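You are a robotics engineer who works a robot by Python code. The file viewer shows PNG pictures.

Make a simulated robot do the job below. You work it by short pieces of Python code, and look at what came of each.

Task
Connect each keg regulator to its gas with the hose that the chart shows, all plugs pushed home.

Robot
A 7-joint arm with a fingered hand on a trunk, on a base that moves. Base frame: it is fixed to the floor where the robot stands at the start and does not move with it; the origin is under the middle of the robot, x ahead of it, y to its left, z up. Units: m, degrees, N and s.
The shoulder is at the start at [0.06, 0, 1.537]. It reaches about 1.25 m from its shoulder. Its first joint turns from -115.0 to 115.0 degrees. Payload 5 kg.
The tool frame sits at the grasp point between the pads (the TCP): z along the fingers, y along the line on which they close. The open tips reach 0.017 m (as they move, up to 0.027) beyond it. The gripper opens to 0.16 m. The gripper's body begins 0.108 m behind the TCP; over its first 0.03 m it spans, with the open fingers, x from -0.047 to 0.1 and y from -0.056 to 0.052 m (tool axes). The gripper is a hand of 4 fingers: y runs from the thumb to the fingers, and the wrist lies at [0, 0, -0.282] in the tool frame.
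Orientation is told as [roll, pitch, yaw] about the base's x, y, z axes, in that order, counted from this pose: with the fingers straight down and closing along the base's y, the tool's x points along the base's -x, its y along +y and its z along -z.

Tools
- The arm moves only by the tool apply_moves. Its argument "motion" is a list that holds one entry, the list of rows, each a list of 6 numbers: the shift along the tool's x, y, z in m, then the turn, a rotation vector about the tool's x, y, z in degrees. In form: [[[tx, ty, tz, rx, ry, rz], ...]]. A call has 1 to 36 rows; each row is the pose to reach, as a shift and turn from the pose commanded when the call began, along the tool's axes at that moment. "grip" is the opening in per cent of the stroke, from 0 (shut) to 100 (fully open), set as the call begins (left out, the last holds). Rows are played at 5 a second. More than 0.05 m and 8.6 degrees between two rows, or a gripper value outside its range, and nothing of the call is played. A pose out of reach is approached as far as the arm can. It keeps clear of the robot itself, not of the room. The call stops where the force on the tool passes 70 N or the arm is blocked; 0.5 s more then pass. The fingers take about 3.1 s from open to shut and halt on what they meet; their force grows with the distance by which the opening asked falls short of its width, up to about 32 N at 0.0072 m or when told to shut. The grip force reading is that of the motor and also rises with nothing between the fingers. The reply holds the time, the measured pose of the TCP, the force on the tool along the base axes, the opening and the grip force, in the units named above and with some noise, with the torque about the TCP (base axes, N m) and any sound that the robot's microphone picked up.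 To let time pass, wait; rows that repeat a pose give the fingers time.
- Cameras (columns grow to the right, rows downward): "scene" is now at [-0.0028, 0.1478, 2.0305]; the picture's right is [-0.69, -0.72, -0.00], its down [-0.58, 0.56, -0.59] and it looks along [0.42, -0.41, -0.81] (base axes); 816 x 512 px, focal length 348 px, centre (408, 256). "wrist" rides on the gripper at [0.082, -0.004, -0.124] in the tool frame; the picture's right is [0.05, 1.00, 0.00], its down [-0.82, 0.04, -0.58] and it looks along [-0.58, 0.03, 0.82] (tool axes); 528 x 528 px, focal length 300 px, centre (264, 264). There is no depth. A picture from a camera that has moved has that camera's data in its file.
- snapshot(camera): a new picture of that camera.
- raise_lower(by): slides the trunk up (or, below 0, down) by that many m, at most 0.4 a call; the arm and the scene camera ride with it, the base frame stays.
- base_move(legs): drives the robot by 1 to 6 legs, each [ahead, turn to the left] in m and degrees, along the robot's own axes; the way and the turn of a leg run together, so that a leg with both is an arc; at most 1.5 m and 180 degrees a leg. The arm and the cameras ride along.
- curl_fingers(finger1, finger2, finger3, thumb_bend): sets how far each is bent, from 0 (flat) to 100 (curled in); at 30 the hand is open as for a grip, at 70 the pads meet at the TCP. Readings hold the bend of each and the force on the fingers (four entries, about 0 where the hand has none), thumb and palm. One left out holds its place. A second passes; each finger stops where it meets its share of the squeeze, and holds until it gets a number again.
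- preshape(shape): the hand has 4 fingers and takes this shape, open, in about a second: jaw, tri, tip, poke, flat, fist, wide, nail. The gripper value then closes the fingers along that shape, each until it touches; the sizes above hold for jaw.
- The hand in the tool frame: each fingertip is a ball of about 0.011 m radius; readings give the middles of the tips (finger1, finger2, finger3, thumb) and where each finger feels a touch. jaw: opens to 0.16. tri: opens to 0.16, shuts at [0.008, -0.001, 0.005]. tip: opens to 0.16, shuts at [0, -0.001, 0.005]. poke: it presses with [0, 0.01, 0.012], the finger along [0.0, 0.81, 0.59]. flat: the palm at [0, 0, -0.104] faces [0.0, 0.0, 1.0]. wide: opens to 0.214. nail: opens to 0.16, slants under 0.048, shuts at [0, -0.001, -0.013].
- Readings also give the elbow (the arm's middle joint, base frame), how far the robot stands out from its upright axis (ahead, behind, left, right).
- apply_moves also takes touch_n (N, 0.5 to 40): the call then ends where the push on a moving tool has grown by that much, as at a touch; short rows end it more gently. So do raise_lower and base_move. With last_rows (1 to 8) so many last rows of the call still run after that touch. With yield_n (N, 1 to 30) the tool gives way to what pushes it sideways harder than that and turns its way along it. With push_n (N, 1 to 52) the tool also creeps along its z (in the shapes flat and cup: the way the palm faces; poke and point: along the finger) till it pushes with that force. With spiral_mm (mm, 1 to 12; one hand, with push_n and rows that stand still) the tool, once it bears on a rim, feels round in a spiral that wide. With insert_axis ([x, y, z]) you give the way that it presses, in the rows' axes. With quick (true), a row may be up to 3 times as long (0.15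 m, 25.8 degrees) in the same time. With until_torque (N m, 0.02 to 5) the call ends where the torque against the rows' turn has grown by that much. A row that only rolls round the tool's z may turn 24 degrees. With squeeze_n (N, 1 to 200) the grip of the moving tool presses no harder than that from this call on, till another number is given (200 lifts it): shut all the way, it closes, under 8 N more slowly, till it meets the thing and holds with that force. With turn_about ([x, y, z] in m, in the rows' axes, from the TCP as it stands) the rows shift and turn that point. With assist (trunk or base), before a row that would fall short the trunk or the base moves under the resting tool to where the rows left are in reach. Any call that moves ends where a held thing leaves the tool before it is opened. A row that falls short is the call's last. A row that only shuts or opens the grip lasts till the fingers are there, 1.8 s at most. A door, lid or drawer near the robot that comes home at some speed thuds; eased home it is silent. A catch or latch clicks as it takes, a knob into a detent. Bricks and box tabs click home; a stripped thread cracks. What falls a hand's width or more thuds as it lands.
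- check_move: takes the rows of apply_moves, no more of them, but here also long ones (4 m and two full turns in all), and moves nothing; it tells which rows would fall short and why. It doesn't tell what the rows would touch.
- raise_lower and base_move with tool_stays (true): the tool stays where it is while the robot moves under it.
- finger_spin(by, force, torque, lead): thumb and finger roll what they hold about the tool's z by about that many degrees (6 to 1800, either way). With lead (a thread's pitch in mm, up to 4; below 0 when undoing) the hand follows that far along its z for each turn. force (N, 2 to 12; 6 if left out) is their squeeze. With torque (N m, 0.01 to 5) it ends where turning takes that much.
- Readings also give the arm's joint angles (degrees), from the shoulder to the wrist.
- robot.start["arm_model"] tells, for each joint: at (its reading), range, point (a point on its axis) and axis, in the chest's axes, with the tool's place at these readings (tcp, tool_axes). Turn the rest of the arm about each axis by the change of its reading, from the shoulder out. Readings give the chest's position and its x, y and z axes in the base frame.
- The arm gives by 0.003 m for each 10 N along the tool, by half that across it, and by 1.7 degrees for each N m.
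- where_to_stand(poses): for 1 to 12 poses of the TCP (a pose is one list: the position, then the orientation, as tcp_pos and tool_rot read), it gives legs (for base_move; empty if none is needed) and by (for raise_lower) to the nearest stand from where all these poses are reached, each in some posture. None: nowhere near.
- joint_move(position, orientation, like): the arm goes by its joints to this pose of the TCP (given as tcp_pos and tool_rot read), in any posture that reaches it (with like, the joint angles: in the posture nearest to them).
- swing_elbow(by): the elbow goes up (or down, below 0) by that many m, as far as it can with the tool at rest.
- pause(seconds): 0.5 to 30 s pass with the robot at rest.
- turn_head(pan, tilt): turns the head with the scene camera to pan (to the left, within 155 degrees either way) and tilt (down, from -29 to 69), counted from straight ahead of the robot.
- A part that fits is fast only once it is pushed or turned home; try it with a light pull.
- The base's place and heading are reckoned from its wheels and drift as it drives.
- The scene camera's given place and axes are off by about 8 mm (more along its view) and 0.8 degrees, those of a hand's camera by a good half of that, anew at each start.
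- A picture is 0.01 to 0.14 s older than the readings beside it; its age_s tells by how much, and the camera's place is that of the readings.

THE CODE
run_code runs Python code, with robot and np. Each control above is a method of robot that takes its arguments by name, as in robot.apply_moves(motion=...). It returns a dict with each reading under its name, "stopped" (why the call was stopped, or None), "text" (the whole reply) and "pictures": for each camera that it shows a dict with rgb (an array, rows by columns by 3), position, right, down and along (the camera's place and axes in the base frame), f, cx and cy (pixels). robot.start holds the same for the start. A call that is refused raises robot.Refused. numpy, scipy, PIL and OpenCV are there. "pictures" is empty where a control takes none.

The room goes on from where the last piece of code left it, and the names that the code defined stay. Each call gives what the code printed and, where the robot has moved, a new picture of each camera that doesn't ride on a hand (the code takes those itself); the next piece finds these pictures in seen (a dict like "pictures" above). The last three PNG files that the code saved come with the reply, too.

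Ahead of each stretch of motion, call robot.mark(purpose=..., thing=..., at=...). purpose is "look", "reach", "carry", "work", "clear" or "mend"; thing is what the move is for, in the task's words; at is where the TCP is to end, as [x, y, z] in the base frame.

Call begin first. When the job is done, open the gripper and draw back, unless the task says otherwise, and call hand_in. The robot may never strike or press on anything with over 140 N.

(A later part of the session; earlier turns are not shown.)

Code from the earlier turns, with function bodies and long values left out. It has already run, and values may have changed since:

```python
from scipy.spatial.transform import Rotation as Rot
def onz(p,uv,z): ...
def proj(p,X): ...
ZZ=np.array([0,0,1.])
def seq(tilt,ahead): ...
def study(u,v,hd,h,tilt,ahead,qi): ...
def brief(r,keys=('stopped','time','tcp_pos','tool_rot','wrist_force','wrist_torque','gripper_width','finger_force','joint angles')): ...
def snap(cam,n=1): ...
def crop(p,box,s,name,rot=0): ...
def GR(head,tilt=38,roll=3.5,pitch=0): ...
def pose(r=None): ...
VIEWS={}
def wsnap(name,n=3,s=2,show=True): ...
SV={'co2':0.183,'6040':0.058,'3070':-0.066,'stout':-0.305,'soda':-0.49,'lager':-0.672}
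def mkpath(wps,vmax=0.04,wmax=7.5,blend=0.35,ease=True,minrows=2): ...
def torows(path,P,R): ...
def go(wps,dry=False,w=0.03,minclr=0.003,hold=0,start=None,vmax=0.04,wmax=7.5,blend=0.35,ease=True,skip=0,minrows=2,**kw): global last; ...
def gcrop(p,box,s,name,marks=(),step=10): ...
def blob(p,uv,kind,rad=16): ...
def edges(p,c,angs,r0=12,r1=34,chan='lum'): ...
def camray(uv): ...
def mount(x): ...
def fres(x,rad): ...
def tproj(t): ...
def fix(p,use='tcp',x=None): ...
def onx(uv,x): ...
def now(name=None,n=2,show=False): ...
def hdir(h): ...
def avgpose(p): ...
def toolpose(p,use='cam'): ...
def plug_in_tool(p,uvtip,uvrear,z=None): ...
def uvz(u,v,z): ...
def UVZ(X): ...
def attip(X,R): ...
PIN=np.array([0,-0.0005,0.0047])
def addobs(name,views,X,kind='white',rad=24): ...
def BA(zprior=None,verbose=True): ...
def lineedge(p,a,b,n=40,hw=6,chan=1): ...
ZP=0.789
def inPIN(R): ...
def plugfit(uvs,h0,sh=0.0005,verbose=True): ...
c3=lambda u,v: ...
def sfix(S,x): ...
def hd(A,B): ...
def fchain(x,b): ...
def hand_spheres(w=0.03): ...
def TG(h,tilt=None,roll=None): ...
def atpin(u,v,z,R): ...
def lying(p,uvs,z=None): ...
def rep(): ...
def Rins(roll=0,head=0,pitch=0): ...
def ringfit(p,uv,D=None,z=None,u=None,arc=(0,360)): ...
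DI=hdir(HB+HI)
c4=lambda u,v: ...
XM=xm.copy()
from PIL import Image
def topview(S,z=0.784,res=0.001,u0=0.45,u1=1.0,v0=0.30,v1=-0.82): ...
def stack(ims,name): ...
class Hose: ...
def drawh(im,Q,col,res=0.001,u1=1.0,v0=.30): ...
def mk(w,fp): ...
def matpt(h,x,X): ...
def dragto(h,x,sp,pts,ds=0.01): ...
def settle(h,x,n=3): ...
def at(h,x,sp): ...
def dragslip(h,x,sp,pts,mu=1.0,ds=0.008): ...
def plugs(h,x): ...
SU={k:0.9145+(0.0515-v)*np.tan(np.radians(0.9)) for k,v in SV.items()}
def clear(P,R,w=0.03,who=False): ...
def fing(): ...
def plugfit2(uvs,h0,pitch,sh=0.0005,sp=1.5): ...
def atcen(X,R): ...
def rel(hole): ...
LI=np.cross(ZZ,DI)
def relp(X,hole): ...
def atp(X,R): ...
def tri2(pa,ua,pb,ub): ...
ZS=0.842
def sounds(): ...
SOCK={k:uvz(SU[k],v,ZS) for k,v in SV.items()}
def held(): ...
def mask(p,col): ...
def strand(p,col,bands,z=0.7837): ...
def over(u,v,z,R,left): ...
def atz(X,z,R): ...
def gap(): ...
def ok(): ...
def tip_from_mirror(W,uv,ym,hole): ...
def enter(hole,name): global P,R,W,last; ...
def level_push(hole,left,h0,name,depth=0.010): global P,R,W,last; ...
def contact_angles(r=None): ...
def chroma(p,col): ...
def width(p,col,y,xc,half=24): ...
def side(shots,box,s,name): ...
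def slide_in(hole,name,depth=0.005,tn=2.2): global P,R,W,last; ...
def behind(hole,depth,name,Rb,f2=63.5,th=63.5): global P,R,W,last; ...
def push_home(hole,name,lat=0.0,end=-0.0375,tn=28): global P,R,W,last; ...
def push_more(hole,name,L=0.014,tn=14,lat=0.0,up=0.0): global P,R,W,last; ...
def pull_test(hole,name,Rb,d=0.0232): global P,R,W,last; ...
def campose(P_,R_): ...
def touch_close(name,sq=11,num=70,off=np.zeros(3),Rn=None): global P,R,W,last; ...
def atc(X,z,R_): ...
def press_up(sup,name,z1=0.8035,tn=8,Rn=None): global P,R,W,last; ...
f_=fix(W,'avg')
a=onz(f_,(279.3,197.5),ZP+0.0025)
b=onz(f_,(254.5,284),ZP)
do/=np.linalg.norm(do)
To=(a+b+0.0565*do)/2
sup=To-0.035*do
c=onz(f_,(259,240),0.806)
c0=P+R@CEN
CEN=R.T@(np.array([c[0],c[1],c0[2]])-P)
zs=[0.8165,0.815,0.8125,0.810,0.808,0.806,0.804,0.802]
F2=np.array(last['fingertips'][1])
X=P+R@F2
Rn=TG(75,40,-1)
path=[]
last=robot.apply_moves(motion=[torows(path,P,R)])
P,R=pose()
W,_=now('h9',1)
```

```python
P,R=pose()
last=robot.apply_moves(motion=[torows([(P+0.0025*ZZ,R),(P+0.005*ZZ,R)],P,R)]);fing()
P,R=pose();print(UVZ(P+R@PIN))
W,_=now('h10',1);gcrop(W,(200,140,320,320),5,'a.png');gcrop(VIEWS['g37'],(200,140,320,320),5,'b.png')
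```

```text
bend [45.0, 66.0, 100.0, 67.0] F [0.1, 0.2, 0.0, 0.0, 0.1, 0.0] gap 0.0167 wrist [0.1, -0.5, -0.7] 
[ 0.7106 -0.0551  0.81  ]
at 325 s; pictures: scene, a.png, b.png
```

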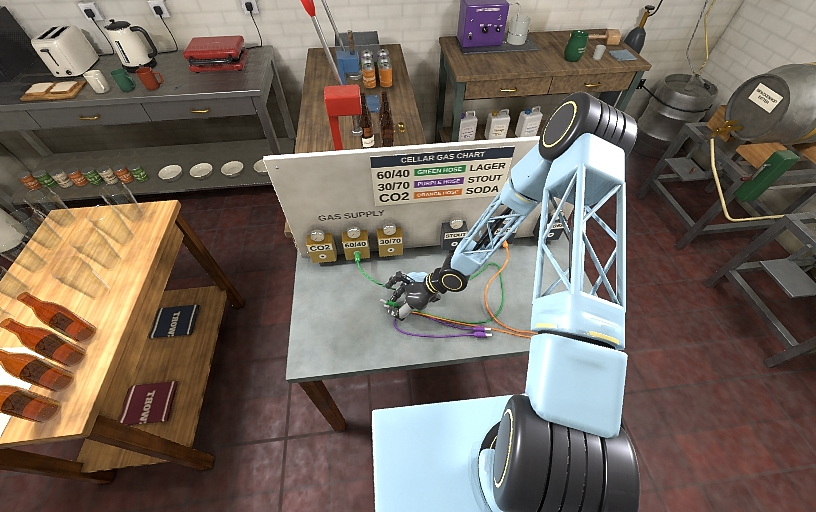

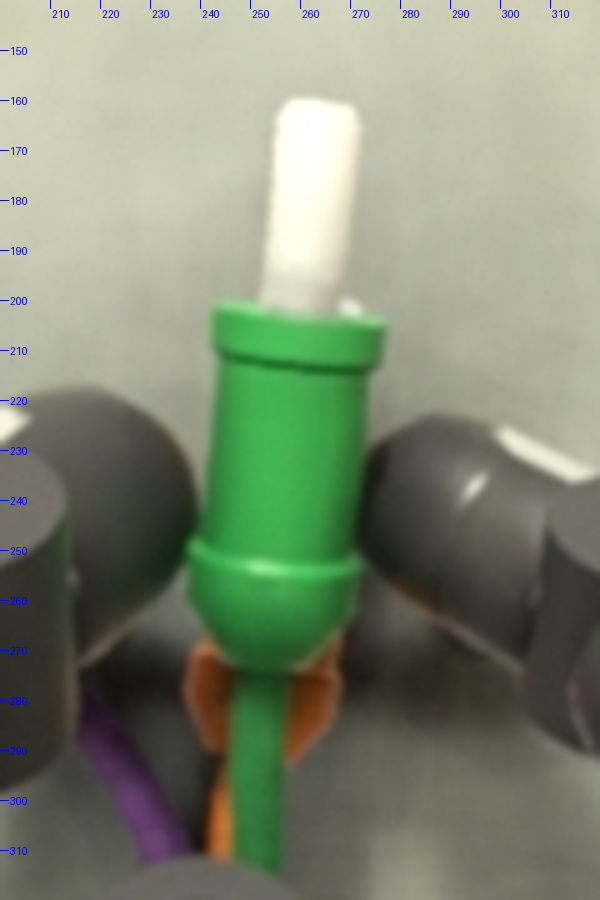

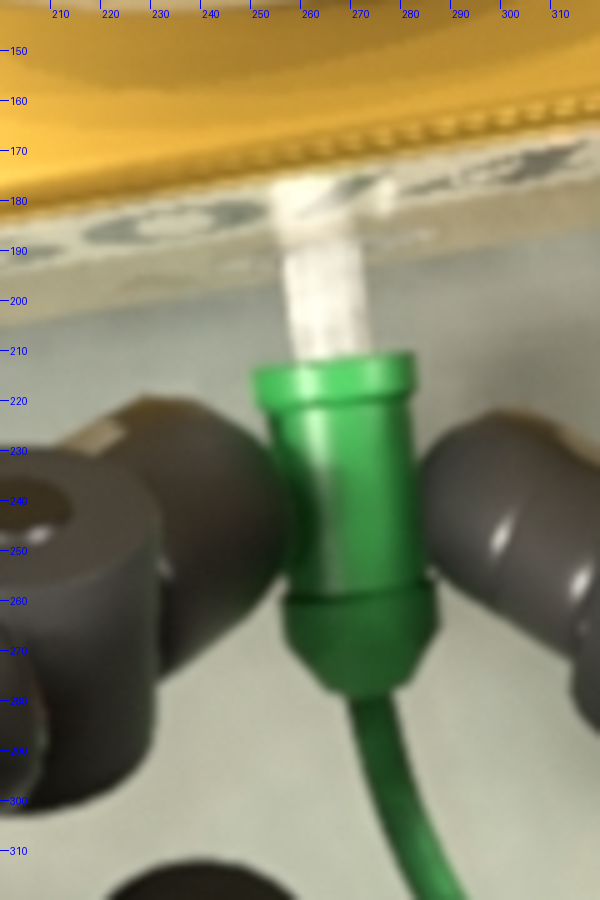

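```python
P,R=pose()
last=robot.apply_moves(motion=[torows([(P-0.0025*ZZ,R)],P,R)]);fing()
last=robot.curl_fingers(finger2=65.4,thumb_bend=65.8);fing()
P,R=pose();print(UVZ(P+R@PIN))
W,_=now('h11',1);gcrop(W,(200,140,320,320),5,'a.png')
```

```text
bend [45.0, 66.0, 100.0, 67.0] F [0.0, 0.2, 0.0, 0.0, 0.1, 0.0] gap 0.0167 wrist [0.4, -0.1, -0.8] 
bend [45.0, 65.0, 100.0, 66.0] F [0.1, 0.1, 0.0, 0.1, 0.0, 0.0] gap 0.0206 wrist [0.2, 0.0, -0.6] 
[ 0.7102 -0.0564  0.8074]
at 327 s; pictures: scene, a.png
```

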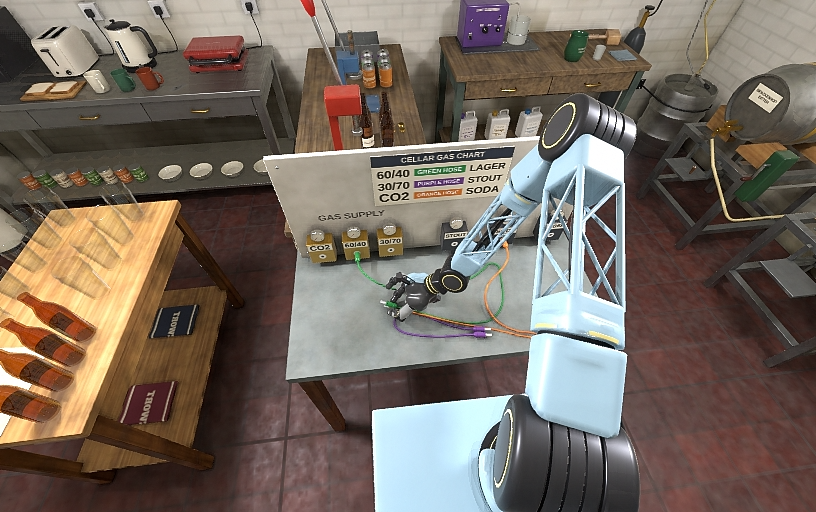

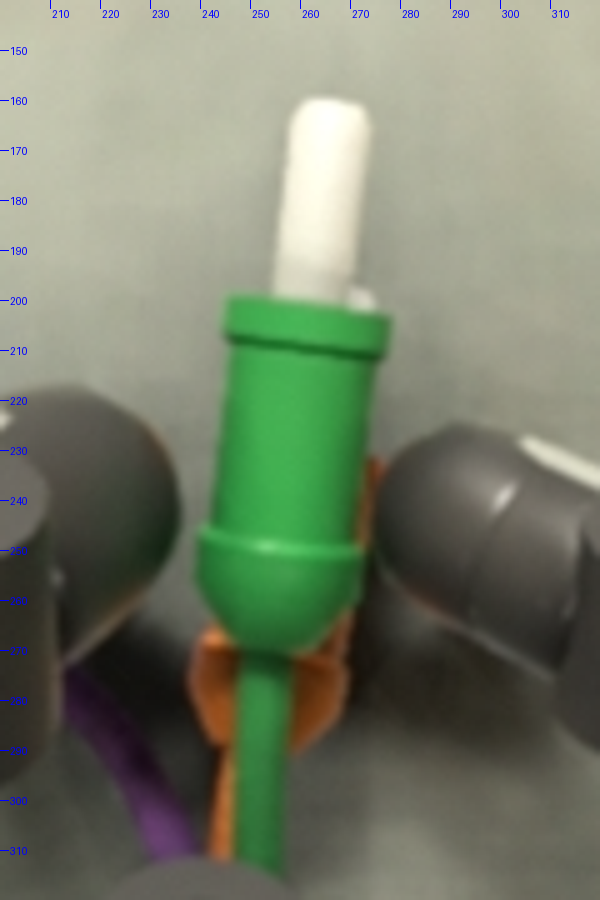

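```python
P,R=pose()
last=robot.apply_moves(motion=[torows([(P+0.0028*do+0.001*ZZ,R)],P,R)],squeeze_n=14);fing()
last=robot.curl_fingers(finger2=70,thumb_bend=70);fing()
P,R=pose();print(UVZ(P+R@PIN))
W,_=now('h12',1);gcrop(W,(200,140,320,320),5,'a.png')
```

```text
bend [45.0, 65.0, 100.0, 66.0] F [0.1, 0.1, 0.0, 0.0, 0.0, 0.1] gap 0.0193 wrist [0.1, -0.2, -0.5] 
bend [45.0, 62.0, 100.0, 70.0] F [0.0, 6.7, 0.1, 0.1, 7.0, 0.0] gap 0.0137 wrist [0.9, -0.5, 0.1] 
[ 0.7096 -0.0538  0.8088]
at 329 s; pictures: scene, a.png
```

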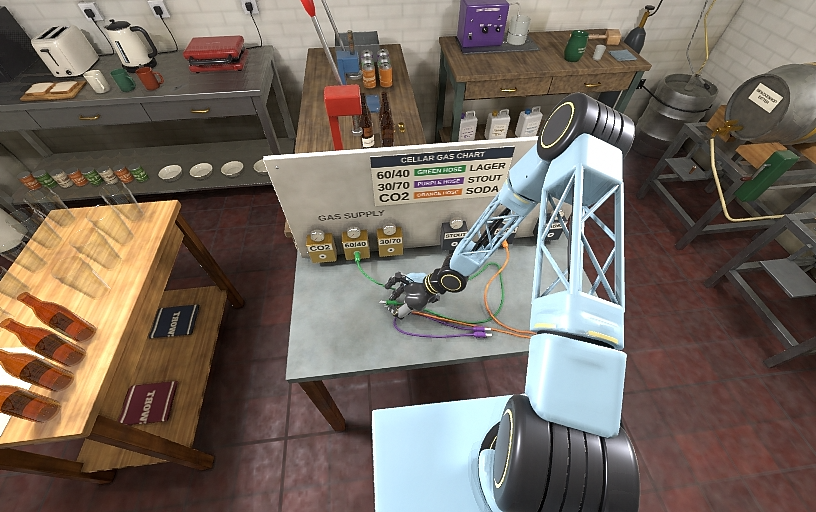

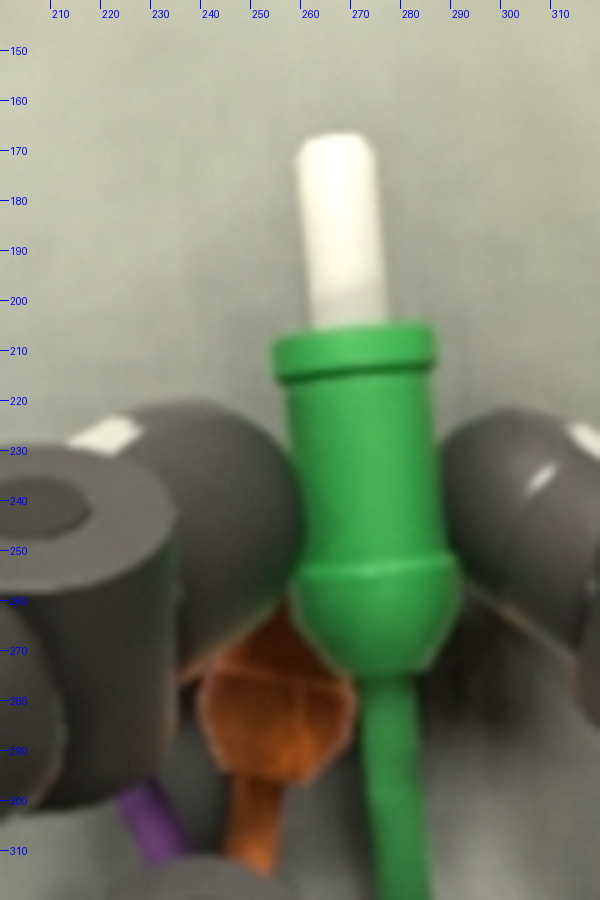

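```python
P,R=pose();f_=fix(W,'avg');X0=P+R@PIN
c=onz(f_,(274.5,241),X0[2]-0.002);CEN=R.T@(c-P);print(CEN)
tip=onz(f_,(267.3,166.7),X0[2]+0.001);rear=onz(f_,(277.5,275),X0[2]-0.002);print(hd(tip,rear),np.linalg.norm(tip-rear))
hole=SOCK['lager'].copy();hole[2]=ZS;print(UVZ(hole))
def atC(X,R_):return (X-R_@CEN,R_)
Rl=TG(-8,37,-0.5)
wps=[atC(c+0.03*ZZ-0.004*do,TG(74,40,-1)),atC(uvz(0.745,-0.11,0.875),TG(55,40,-1)),atC(uvz(0.775,-0.27,0.89),TG(22,39,-1)),atC(uvz(0.785,-0.47,0.89),TG(0,38,-1)),atC(uvz(0.81,-0.635,0.868),TG(-8,37,-0.5)),atC(hole-0.056*DI-0.004*ZZ,Rl)]
path=go(wps,start=(P,R),vmax=0.03,w=0.016,dry=True)
```

```text
[0.0002 0.0111 0.0072]
83.1 0.05670746457320746
[ 0.9235 -0.659   0.842 ]
25 rows, clearance {'table': 0.0291, 'board/blocks': 0.0263}
every row is in reach
fingertips at the last pose, as now bent (base frame): [[0.725, -0.876, 0.853], [0.716, -0.836, 0.832], [0.674, -0.768, 0.866], [0.724, -0.802, 0.839]]
at 329 s; pictures: scene
```

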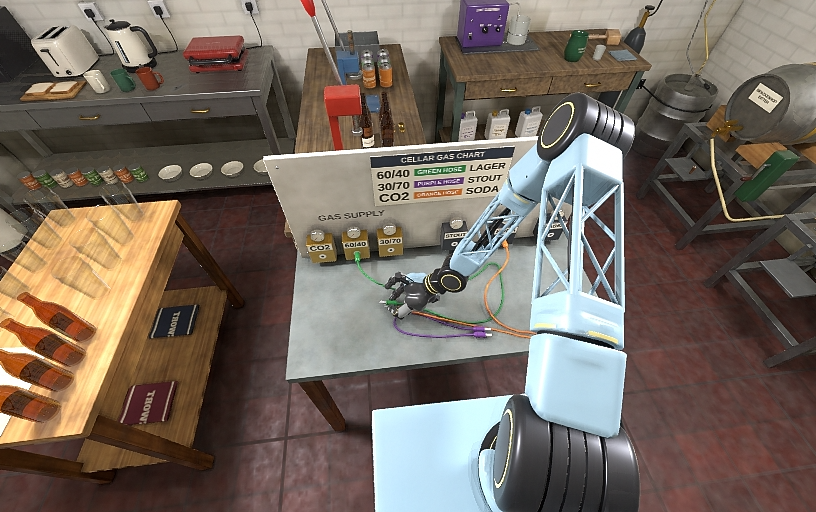

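```python
robot.mark(purpose='carry',thing='green hose plug to the LAGER socket',at=[float(x) for x in wps[-1][0]])
go(wps[:4],start=(P,R),vmax=0.03,w=0.016);fing()
W,_=now('h13',1,True);S=snap('scene',2);topview(S).save('t.png')
```

```text
17 rows, clearance {'table': 0.0292, 'board/blocks': 0.0905}
{'stopped': None, 'time': 333.2, 'tcp_pos': [0.6755, -0.6093, 0.8947], 'tool_rot': [-1.3, 38.0, 167.7], 'wrist_force': [-0.7, -0.7, 0.7], 'wrist_torque': [-0.02, -0.02, -0.01], 'gripper_width': 0.0599, 'finger_force': 7.0, 'joint angles': [36.0, 53.5, 9.2, 124.4, -24.7, -32.4, 82.3]}
bend [45.0, 61.0, 100.0, 72.0] F [0.0, 7.2, 0.0, 0.0, 7.2, 0.0] gap 0.0137 wrist [-0.7, -0.7, 0.7]
at 334 s; pictures: scene, w.png, t.png
```

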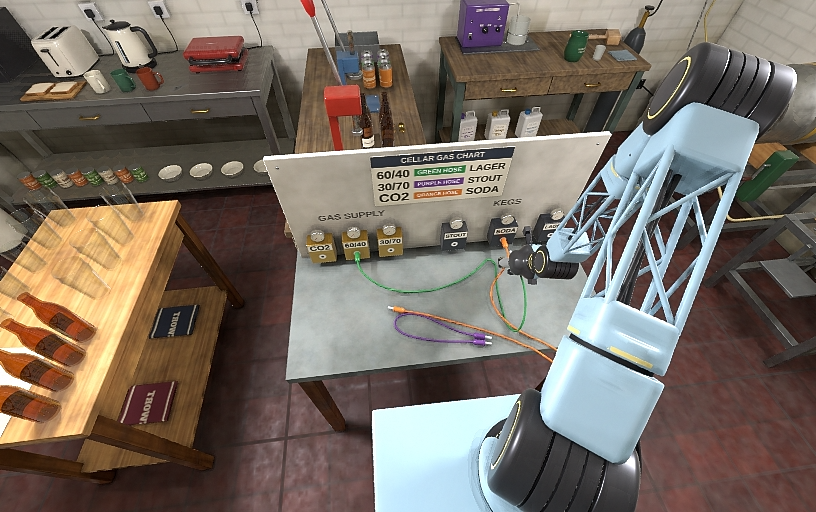

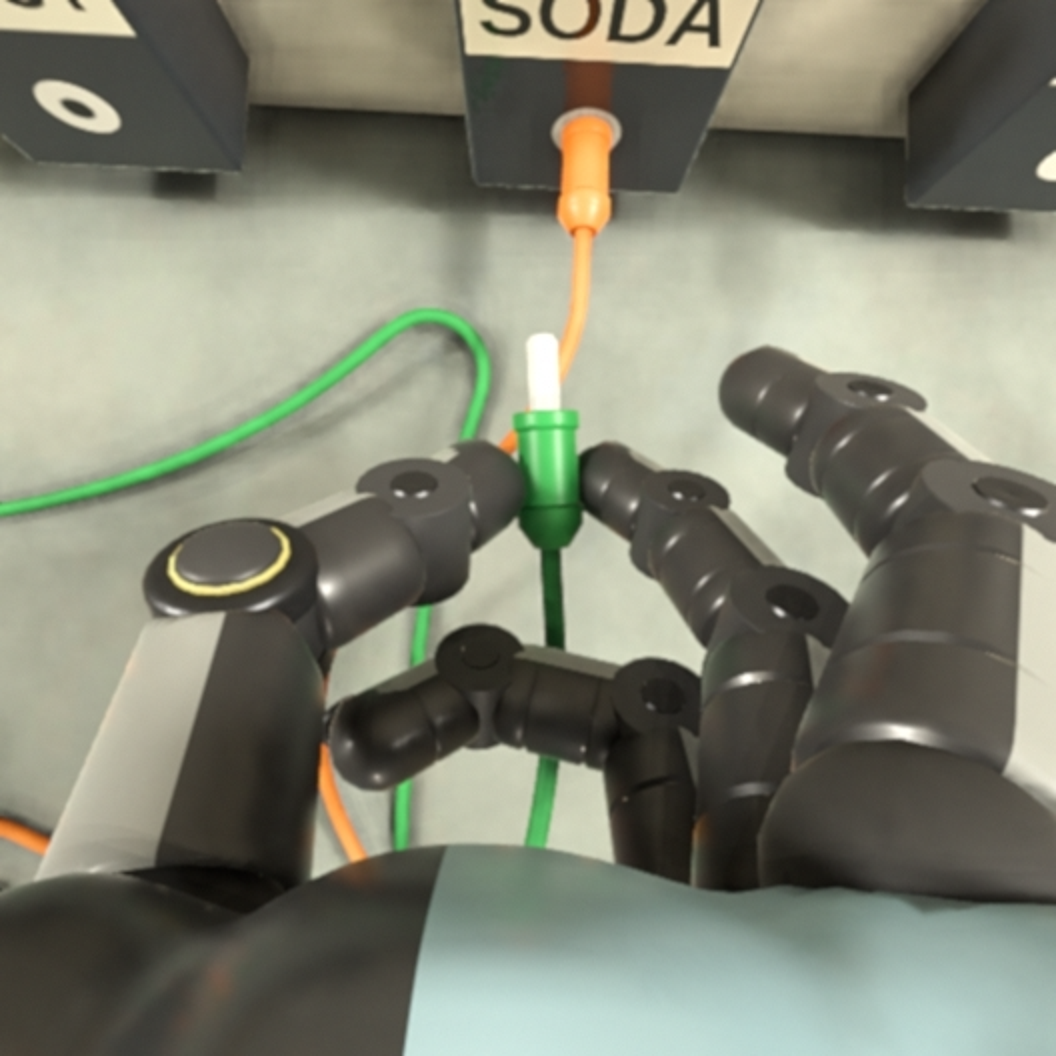

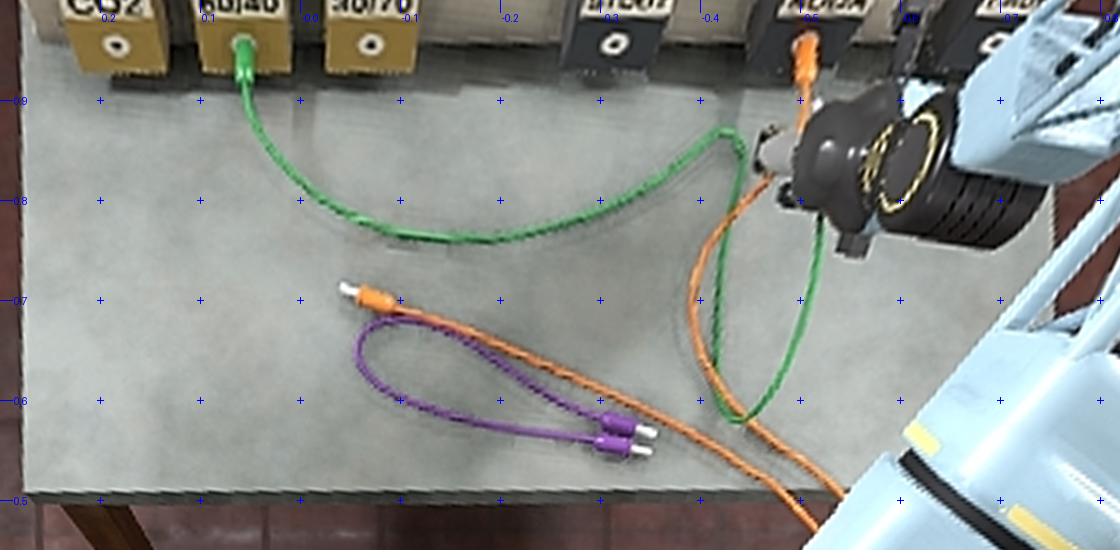

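```python
S=snap('scene',5);gcrop(S,(460,240,600,380),7,'a.png')
```

```text
at 334 s; pictures: a.png
```

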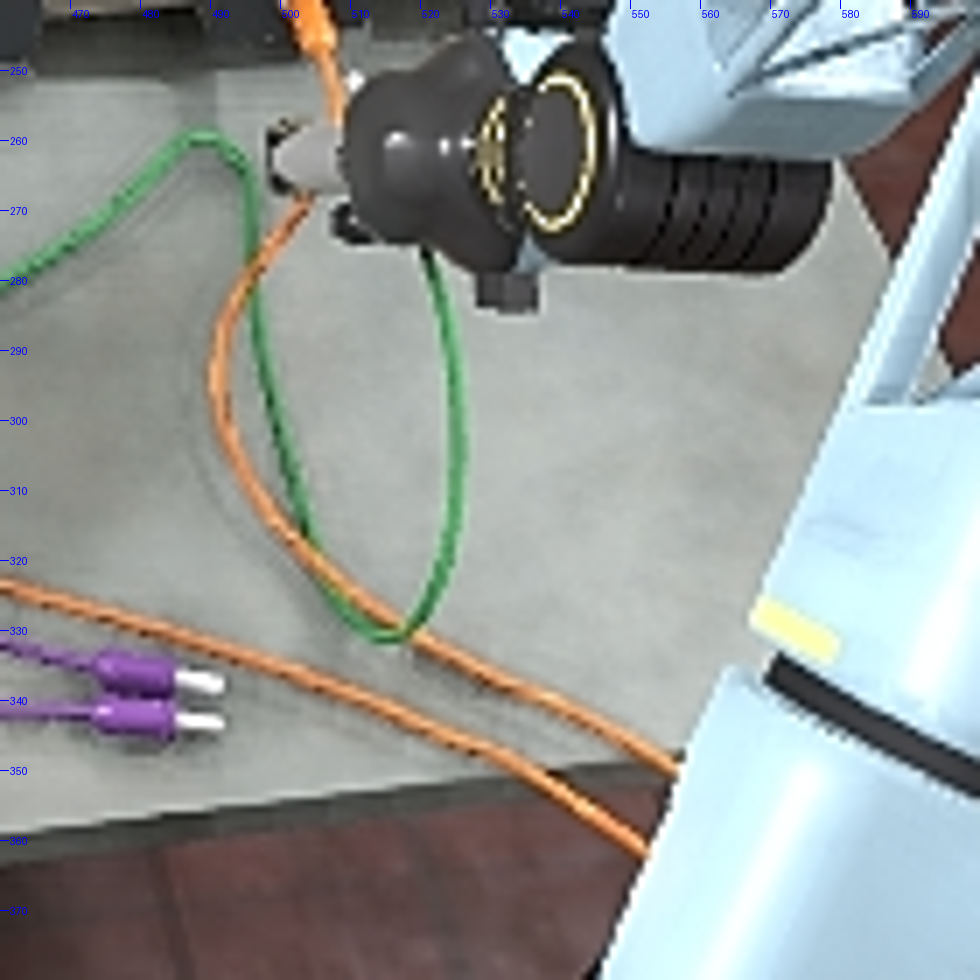

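```python
P,R=pose()
go(wps[4:],start=(P,R),vmax=0.028,w=0.016);fing()
W,_=now('h14',2,True);S=snap('scene',2);topview(S).save('t.png');gcrop(W,(205,90,325,300),5,'a.png')
P,R=pose();print(relp(P+R@CEN,hole))
```

```text
10 rows, clearance {'table': 0.0458, 'board/blocks': 0.0263}
{'stopped': None, 'time': 336.2, 'tcp_pos': [0.7141, -0.8083, 0.8403], 'tool_rot': [-1.1, 37.1, 159.7], 'wrist_force': [0.1, -0.3, -0.8], 'wrist_torque': [0.02, 0.01, -0.02], 'gripper_width': 0.06, 'finger_force': 7.5, 'joint angles': [48.3, 64.9, 14.5, 98.9, -35.8, -15.9, 89.7]}
bend [45.0, 61.0, 100.0, 72.0] F [0.0, 7.2, 0.0, 0.0, 7.1, 0.1] gap 0.0124 wrist [0.1, -0.3, -0.8] 
[-0.0574  0.0017 -0.0075]
at 336 s; pictures: scene, w.png, t.png, a.png
```

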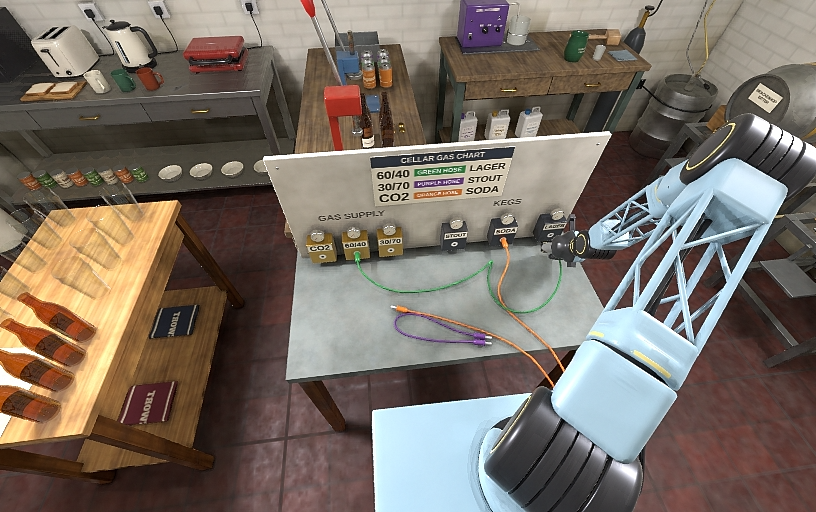

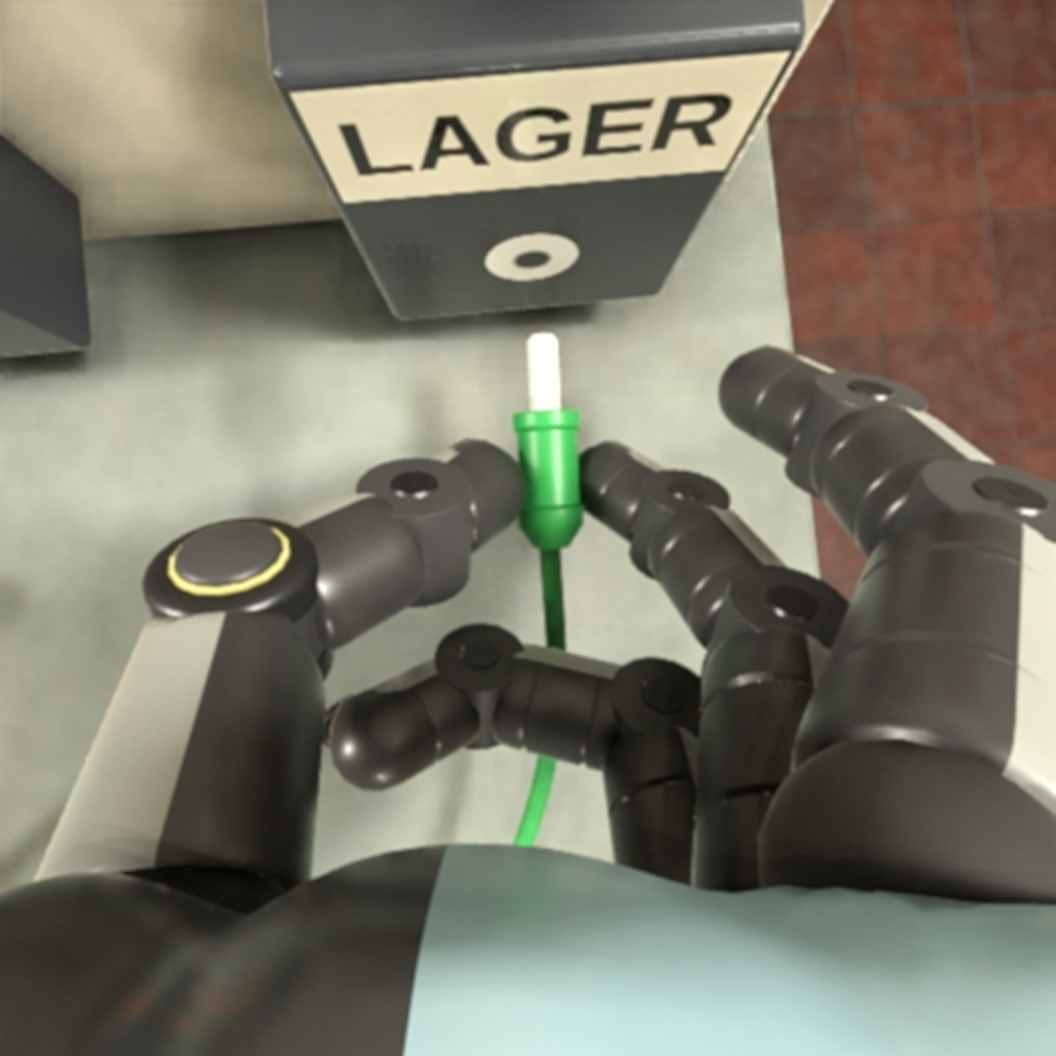

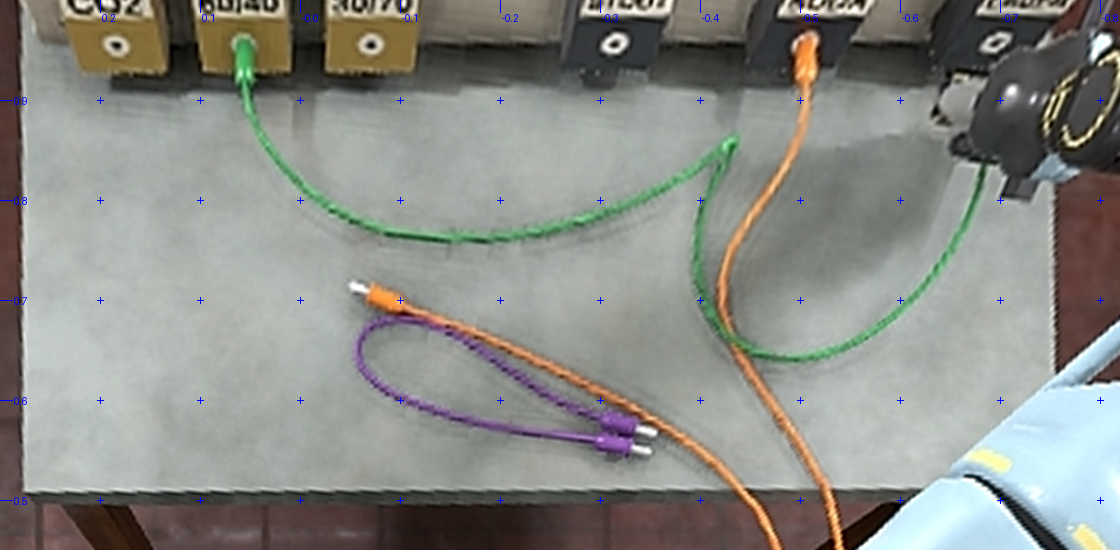

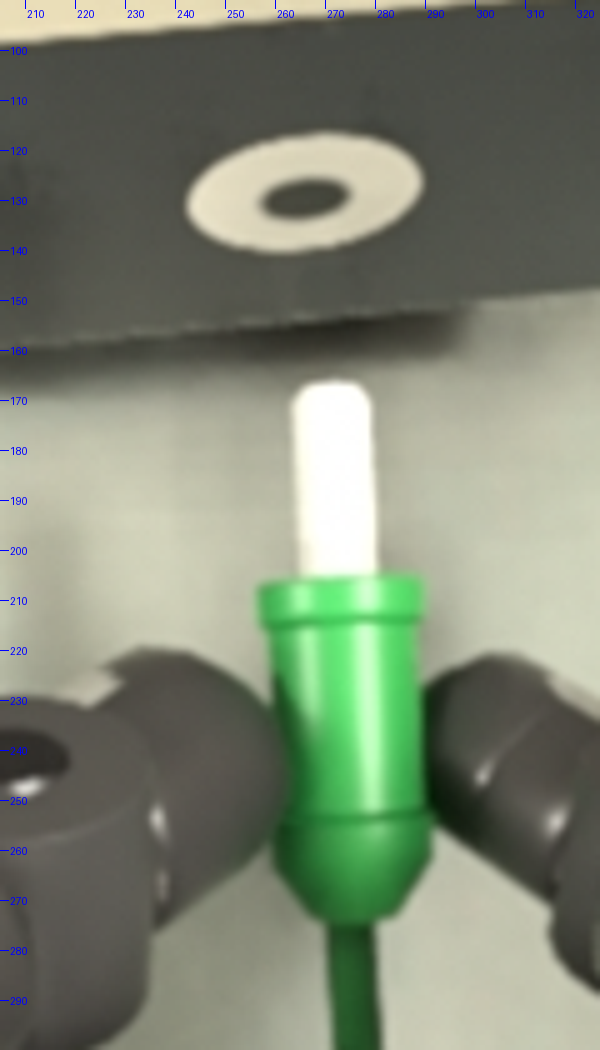

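```python
f_=fix(W,'avg');P,R=pose()
h2=onz(f_,(265.9,129.5),ZS);print(relp(h2,hole));hole=h2
C_,Rc_=mount(XM)
def tip_px(uv,dd=0.0):
    d0=(np.array([0.0309,0.0008,0.0224])-C_)@Rc_[:,2]
    return C_+Rc_@np.array([(uv[0]-264)/300,(uv[1]-264)/300,1])*(d0+dd)
print(tip_px((261.2,171.2)))
TIPt=tip_px((271.3,166.3),-0.0003)+(np.array([0.0309,0.0008,0.0224])-tip_px((261.2,171.2)));print(TIPt,relp(P+R@TIPt,hole),relp(P+R@PIN,hole))
tp=onz(f_,(271.3,166.3),(P+R@TIPt)[2]);rr=onz(f_,(275.5,275),(P+R@TIPt)[2]-0.009);print(hd(tp,rr),last['tool_rot'])
```

```text
[-0.0012  0.0013  0.    ]
[0.0315 0.0017 0.0228]
[0.0333 0.0057 0.0235] [-0.0195 -0.     -0.0005] [-0.056   0.012  -0.0054]
-2.3 [-1.1, 37.1, 159.7]
at 336 s; pictures: none, as the robot has not moved
```

```python
R1=TG(-5.3,35,-0.5)
go([attip(hole-0.0045*DI,R1)],start=(P,R),vmax=0.005,wmax=2.0,w=0.016,minclr=0.0,ease=False);fing()
P,R=pose();print('tip',relp(P+R@TIPt,hole),'pinch',relp(P+R@PIN,hole))
W,st=now('h15',4);f_=fix(W,'avg')
gcrop(W,(215,110,325,300),5,'a.png',marks=[tuple(proj(f_,hole)),tuple(proj(f_,P+R@TIPt))])
def enh(W,box,name,s=14):
    c=Image.fromarray(W['rgb']).crop(box);a=np.asarray(c).astype(float);m=np.median(a[:10].reshape(-1,3),0)
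    q=dict(W);b=W['rgb'].astype(float);q['rgb']=np.clip((b-m)*5+110,0,255).astype(np.uint8);gcrop(q,box,s,name,step=5)
enh(W,(240,125,300,180),'b.png')
```

```text
3 rows, clearance {'table': 0.0429, 'board/blocks': 0.0106}
{'stopped': None, 'time': 337.3, 'tcp_pos': [0.728, -0.8131, 0.8427], 'tool_rot': [-0.6, 34.9, 162.6], 'wrist_force': [-0.6, 0.1, 0.1], 'wrist_torque': [0.03, 0.02, -0.01], 'gripper_width': 0.06, 'finger_force': 7.2, 'joint angles': [50.0, 65.8, 18.1, 95.6, -39.5, -9.5, 89.5]}
bend [45.0, 61.0, 100.0, 72.0] F [0.0, 7.2, 0.1, 0.0, 7.2, 0.1] gap 0.0124 wrist [-0.6, 0.1, 0.1] 
tip [-0.0044 -0.0003  0.0004] pinch [-0.0416  0.0101 -0.0032]
at 337 s; pictures: scene, a.png, b.png
```

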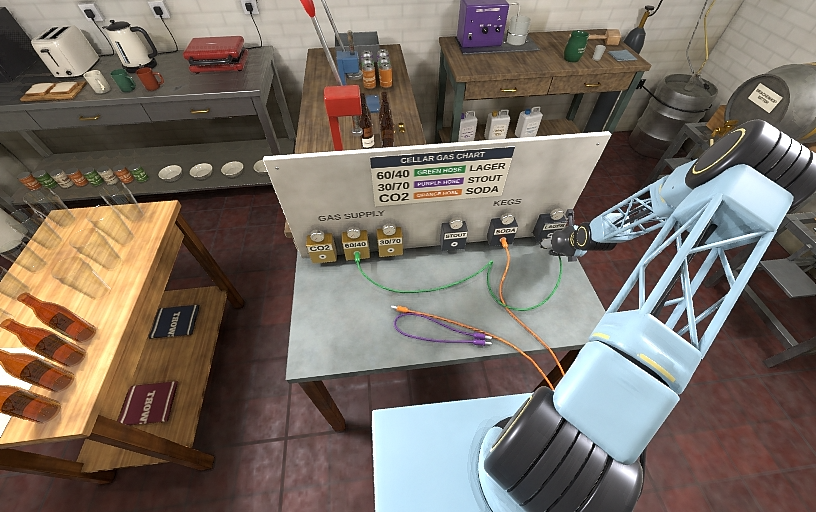

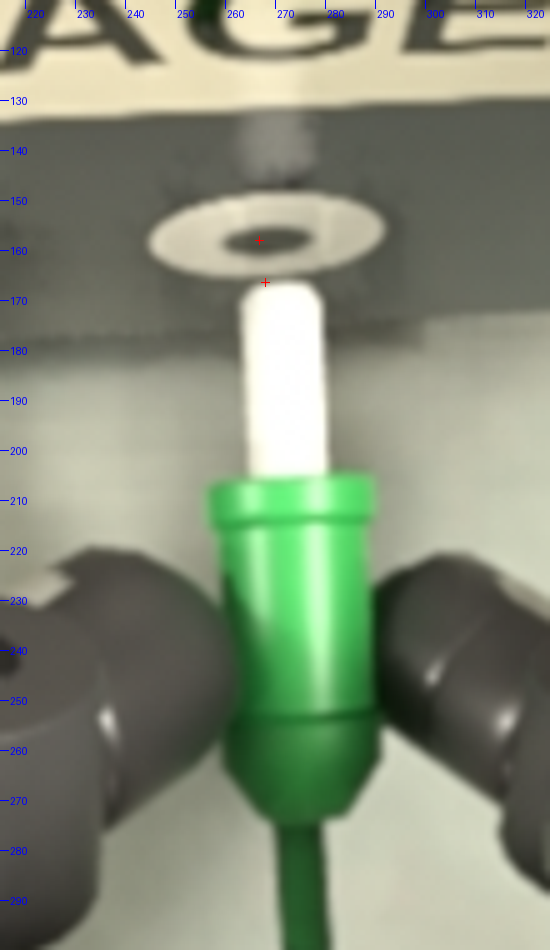

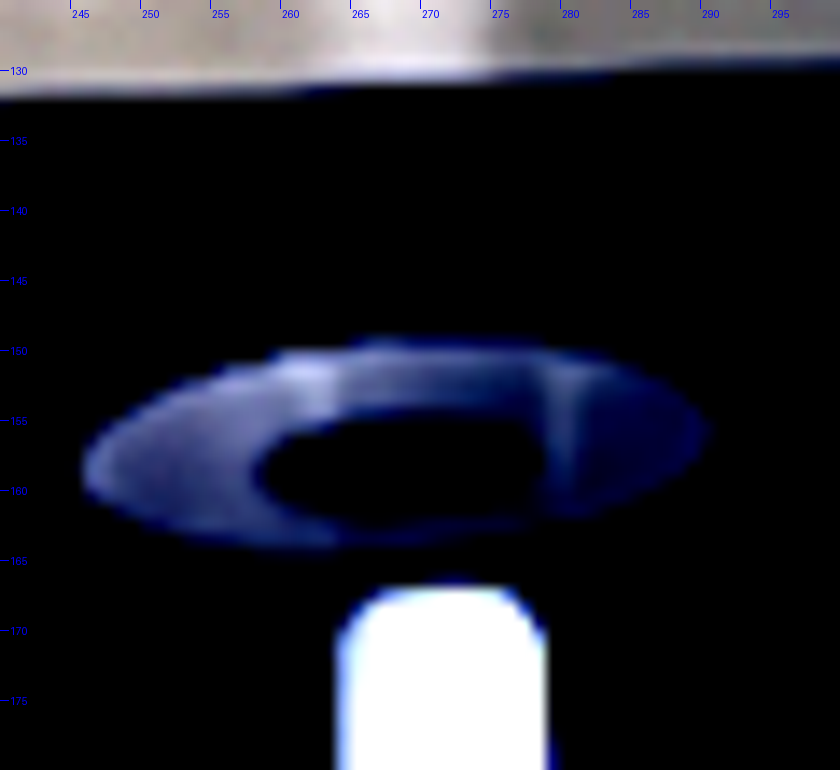

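```python
h2=onz(f_,(268.6,158),ZS);print(relp(h2,hole));hole=h2
for ym in (144,145,146):print(ym,relp(tip_from_mirror(W,(271.4,166.3),ym,hole),hole))
e=relp(tip_from_mirror(W,(271.4,166.3),145,hole),hole)
P,R=pose();e0=relp(P+R@TIPt,hole);print(e0)
zc=0.6*(e[2]-0.0034)+0.4*e0[2];print(zc)
assert abs(zc)<0.003
tip=hole+(e[0]+0.0005)*DI+e[1]*LI+zc*ZZ;TIPt=R.T@(tip-P)
slide_in(hole,'h16',depth=0.005,tn=3)
```

```text
[ 0.     -0.0008  0.    ]
144 [-0.0055 -0.0009  0.004 ]
145 [-0.0053 -0.001   0.0032]
146 [-0.0051 -0.001   0.0026]
[-0.0044  0.0005  0.0004]
4.000000000000023e-05
None
bend [45.0, 61.0, 100.0, 72.0] F [0.0, 7.3, 0.1, 0.1, 7.2, 0.0] gap 0.0124 wrist [-0.7, 0.0, -0.8] 
tip [ 0.0053 -0.0008  0.0016] pinch [-0.0315  0.0112 -0.0016]
at 340 s; pictures: scene, b.png
```

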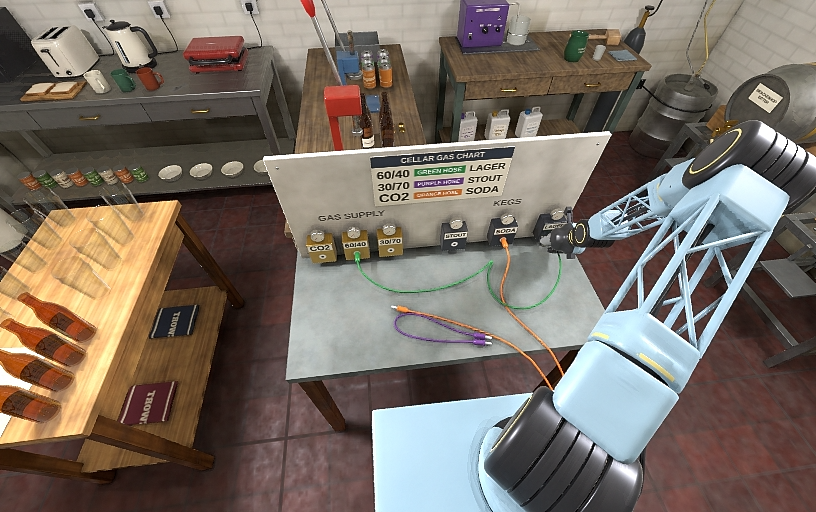

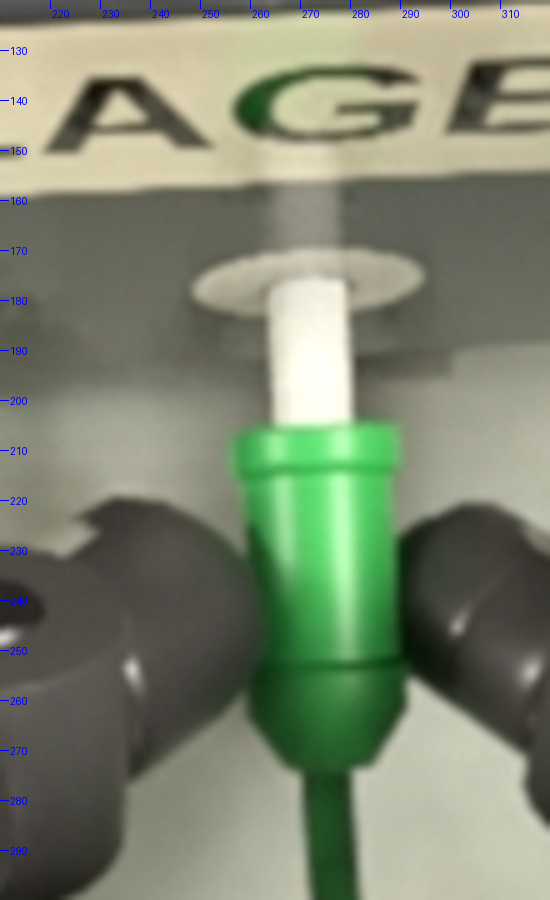

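```python
def level_in(hole,name,h,t0,t1,L=0.0075,tn=9):
    global last,P,R,W
    P,R=pose();e=relp(P+R@TIPt,hole);tipc=hole+e[0]*DI+0.5*e[1]*LI+0.5*e[2]*ZZ
    steps=[(0.0005,t0+(t1-t0)*.45),(0.0015,t0+(t1-t0)*.9)]+[(d,t1) for d in np.linspace(0.0035,L,3)]
    path=[attip(tipc+d*DI,TG(h,t,-0.5)) for d,t in steps]
    c=min(clear(p_,r_,0.016)['board/blocks'] for p_,r_ in path);print('clearance',c);assert c>0
    robot.mark(purpose='work',thing='plug into its socket',at=[float(x) for x in path[-1][0]])
    last=robot.apply_moves(motion=[torows(path,P,R)],touch_n=tn);print(last['stopped'],sounds());fing()
    P,R=pose();print('tip',relp(P+R@TIPt,hole),'pinch',relp(P+R@PIN,hole))
    W,_=now(name,2);gcrop(W,(200,130,320,310),5,'b.png')
level_in(hole,'h17',-5.3,35,28.5,L=0.007)
```

```text
clearance -0.0026698652290772663
Traceback (most recent call last):
  File "code171", line 11, in <module>
    level_in(hole,'h17',-5.3,35,28.5,L=0.007)
    ~~~~~~~~^^^^^^^^^^^^^^^^^^^^^^^^^^^^^^^^^
  File "code171", line 6, in level_in
    c=min(clear(p_,r_,0.016)['board/blocks'] for p_,r_ in path);print('clearance',c);assert c>0
                                                                                            ^^^
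AssertionError
at 340 s; pictures: none, as the robot has not moved
```

```python
P,R=pose();e=relp(P+R@TIPt,hole);tipc=hole+e[0]*DI+0.5*e[1]*LI+0.5*e[2]*ZZ
print(clear(P,R,0.016,True))
for L in (0.005,0.007):
  for h in (-5.3,-9):
    for t in (28.5,32):print(L,h,t,clear(*attip(tipc+L*DI,TG(h,t,-0.5)),0.016,True))
print(SU['lager'],SV['lager'],UVZ(hole))
crop(W,(0,0,528,528),2,'w.png')
```

```text
nearest (array([0.03  , 0.0585, 0.0109]), 0.012) [ 0.913  -0.7094  0.852 ]
{'table': 0.04621617794709677, 'board/blocks': 0.0020533383285488305}
nearest (array([0.03  , 0.0585, 0.0109]), 0.012) [ 0.9192 -0.7091  0.8522]
0.005 -5.3 28.5 {'table': 0.04954606422457676, 'board/blocks': -0.0019588285802395796}
nearest (array([0.03  , 0.0585, 0.0109]), 0.012) [ 0.9186 -0.709   0.8517]
0.005 -5.3 32 {'table': 0.04726173430481141, 'board/blocks': -0.0017469992952878072}
nearest (array([0.03  , 0.0585, 0.0109]), 0.012) [ 0.9159 -0.7081  0.8522]
0.005 -9 28.5 {'table': 0.04954606422457676, 'board/blocks': -0.0009465511693601998}
nearest (array([0.03  , 0.0585, 0.0109]), 0.012) [ 0.9154 -0.708   0.8517]
0.005 -9 32 {'table': 0.04726173430481141, 'board/blocks': -0.0006127932044356892}
nearest (array([0.03  , 0.0585, 0.0109]), 0.012) [ 0.9212 -0.709   0.8522]
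0.007 -5.3 28.5 {'table': 0.04954606422457676, 'board/blocks': -0.0026698652290772663}
nearest (array([0.03  , 0.0585, 0.0109]), 0.012) [ 0.9206 -0.709   0.8517]
0.007 -5.3 32 {'table': 0.04726173430481141, 'board/blocks': -0.002565077887017075}
nearest (array([0.03  , 0.0585, 0.0109]), 0.012) [ 0.9179 -0.7081  0.8522]
0.007 -9 28.5 {'table': 0.04954606422457676, 'board/blocks': -0.002222853334203429}
nearest (array([0.03  , 0.0585, 0.0109]), 0.012) [ 0.9174 -0.708   0.8517]
0.007 -9 32 {'table': 0.04726173430481141, 'board/blocks': -0.0019614617897187117}
0.9234614259074639 -0.659 [ 0.9223 -0.6585  0.842 ]
at 340 s; pictures: w.png
```

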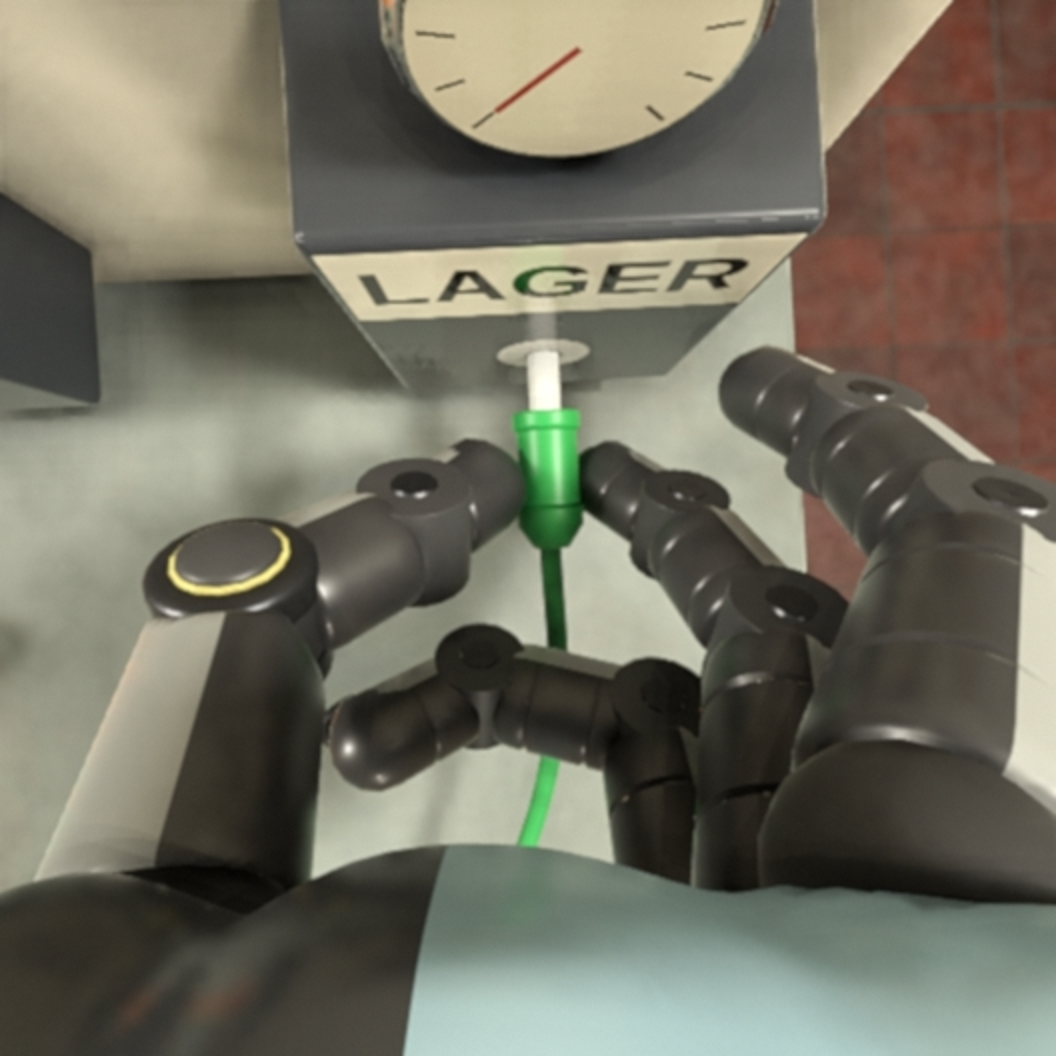

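```python
def level_in(hole,name,h,t0,t1,L=0.0075,tn=9):
    global last,P,R,W
    P,R=pose();e=relp(P+R@TIPt,hole);tipc=hole+e[0]*DI+0.8*e[1]*LI+0.5*e[2]*ZZ
    steps=[(0.0005,t0+(t1-t0)*.45),(0.0015,t0+(t1-t0)*.9)]+[(d,t1) for d in np.linspace(0.003,L,3)]
    path=[attip(tipc+d*DI,TG(h,t,-0.5)) for d,t in steps]
    c=min(clear(p_,r_,0.016)['board/blocks'] for p_,r_ in path);print('clearance',c);assert c>-0.003
    robot.mark(purpose='work',thing='plug into its socket',at=[float(x) for x in path[-1][0]])
    last=robot.apply_moves(motion=[torows(path,P,R)],touch_n=tn);print(last['stopped'],sounds());fing()
    P,R=pose();print('tip',relp(P+R@TIPt,hole),'pinch',relp(P+R@PIN,hole))
    W,_=now(name,2);gcrop(W,(200,130,320,310),5,'b.png')
level_in(hole,'h17',-5.8,35,28.5,L=0.006)
```

```text
clearance -0.0020903928200382213
None []
bend [45.0, 61.0, 100.0, 72.0] F [0.0, 7.4, 0.0, 0.0, 7.0, 0.0] gap 0.0129 wrist [-6.8, 1.2, -0.9] 
tip [ 0.0081 -0.0014  0.0004] pinch [-0.0287  0.0107  0.0017]
at 341 s; pictures: scene, b.png
```

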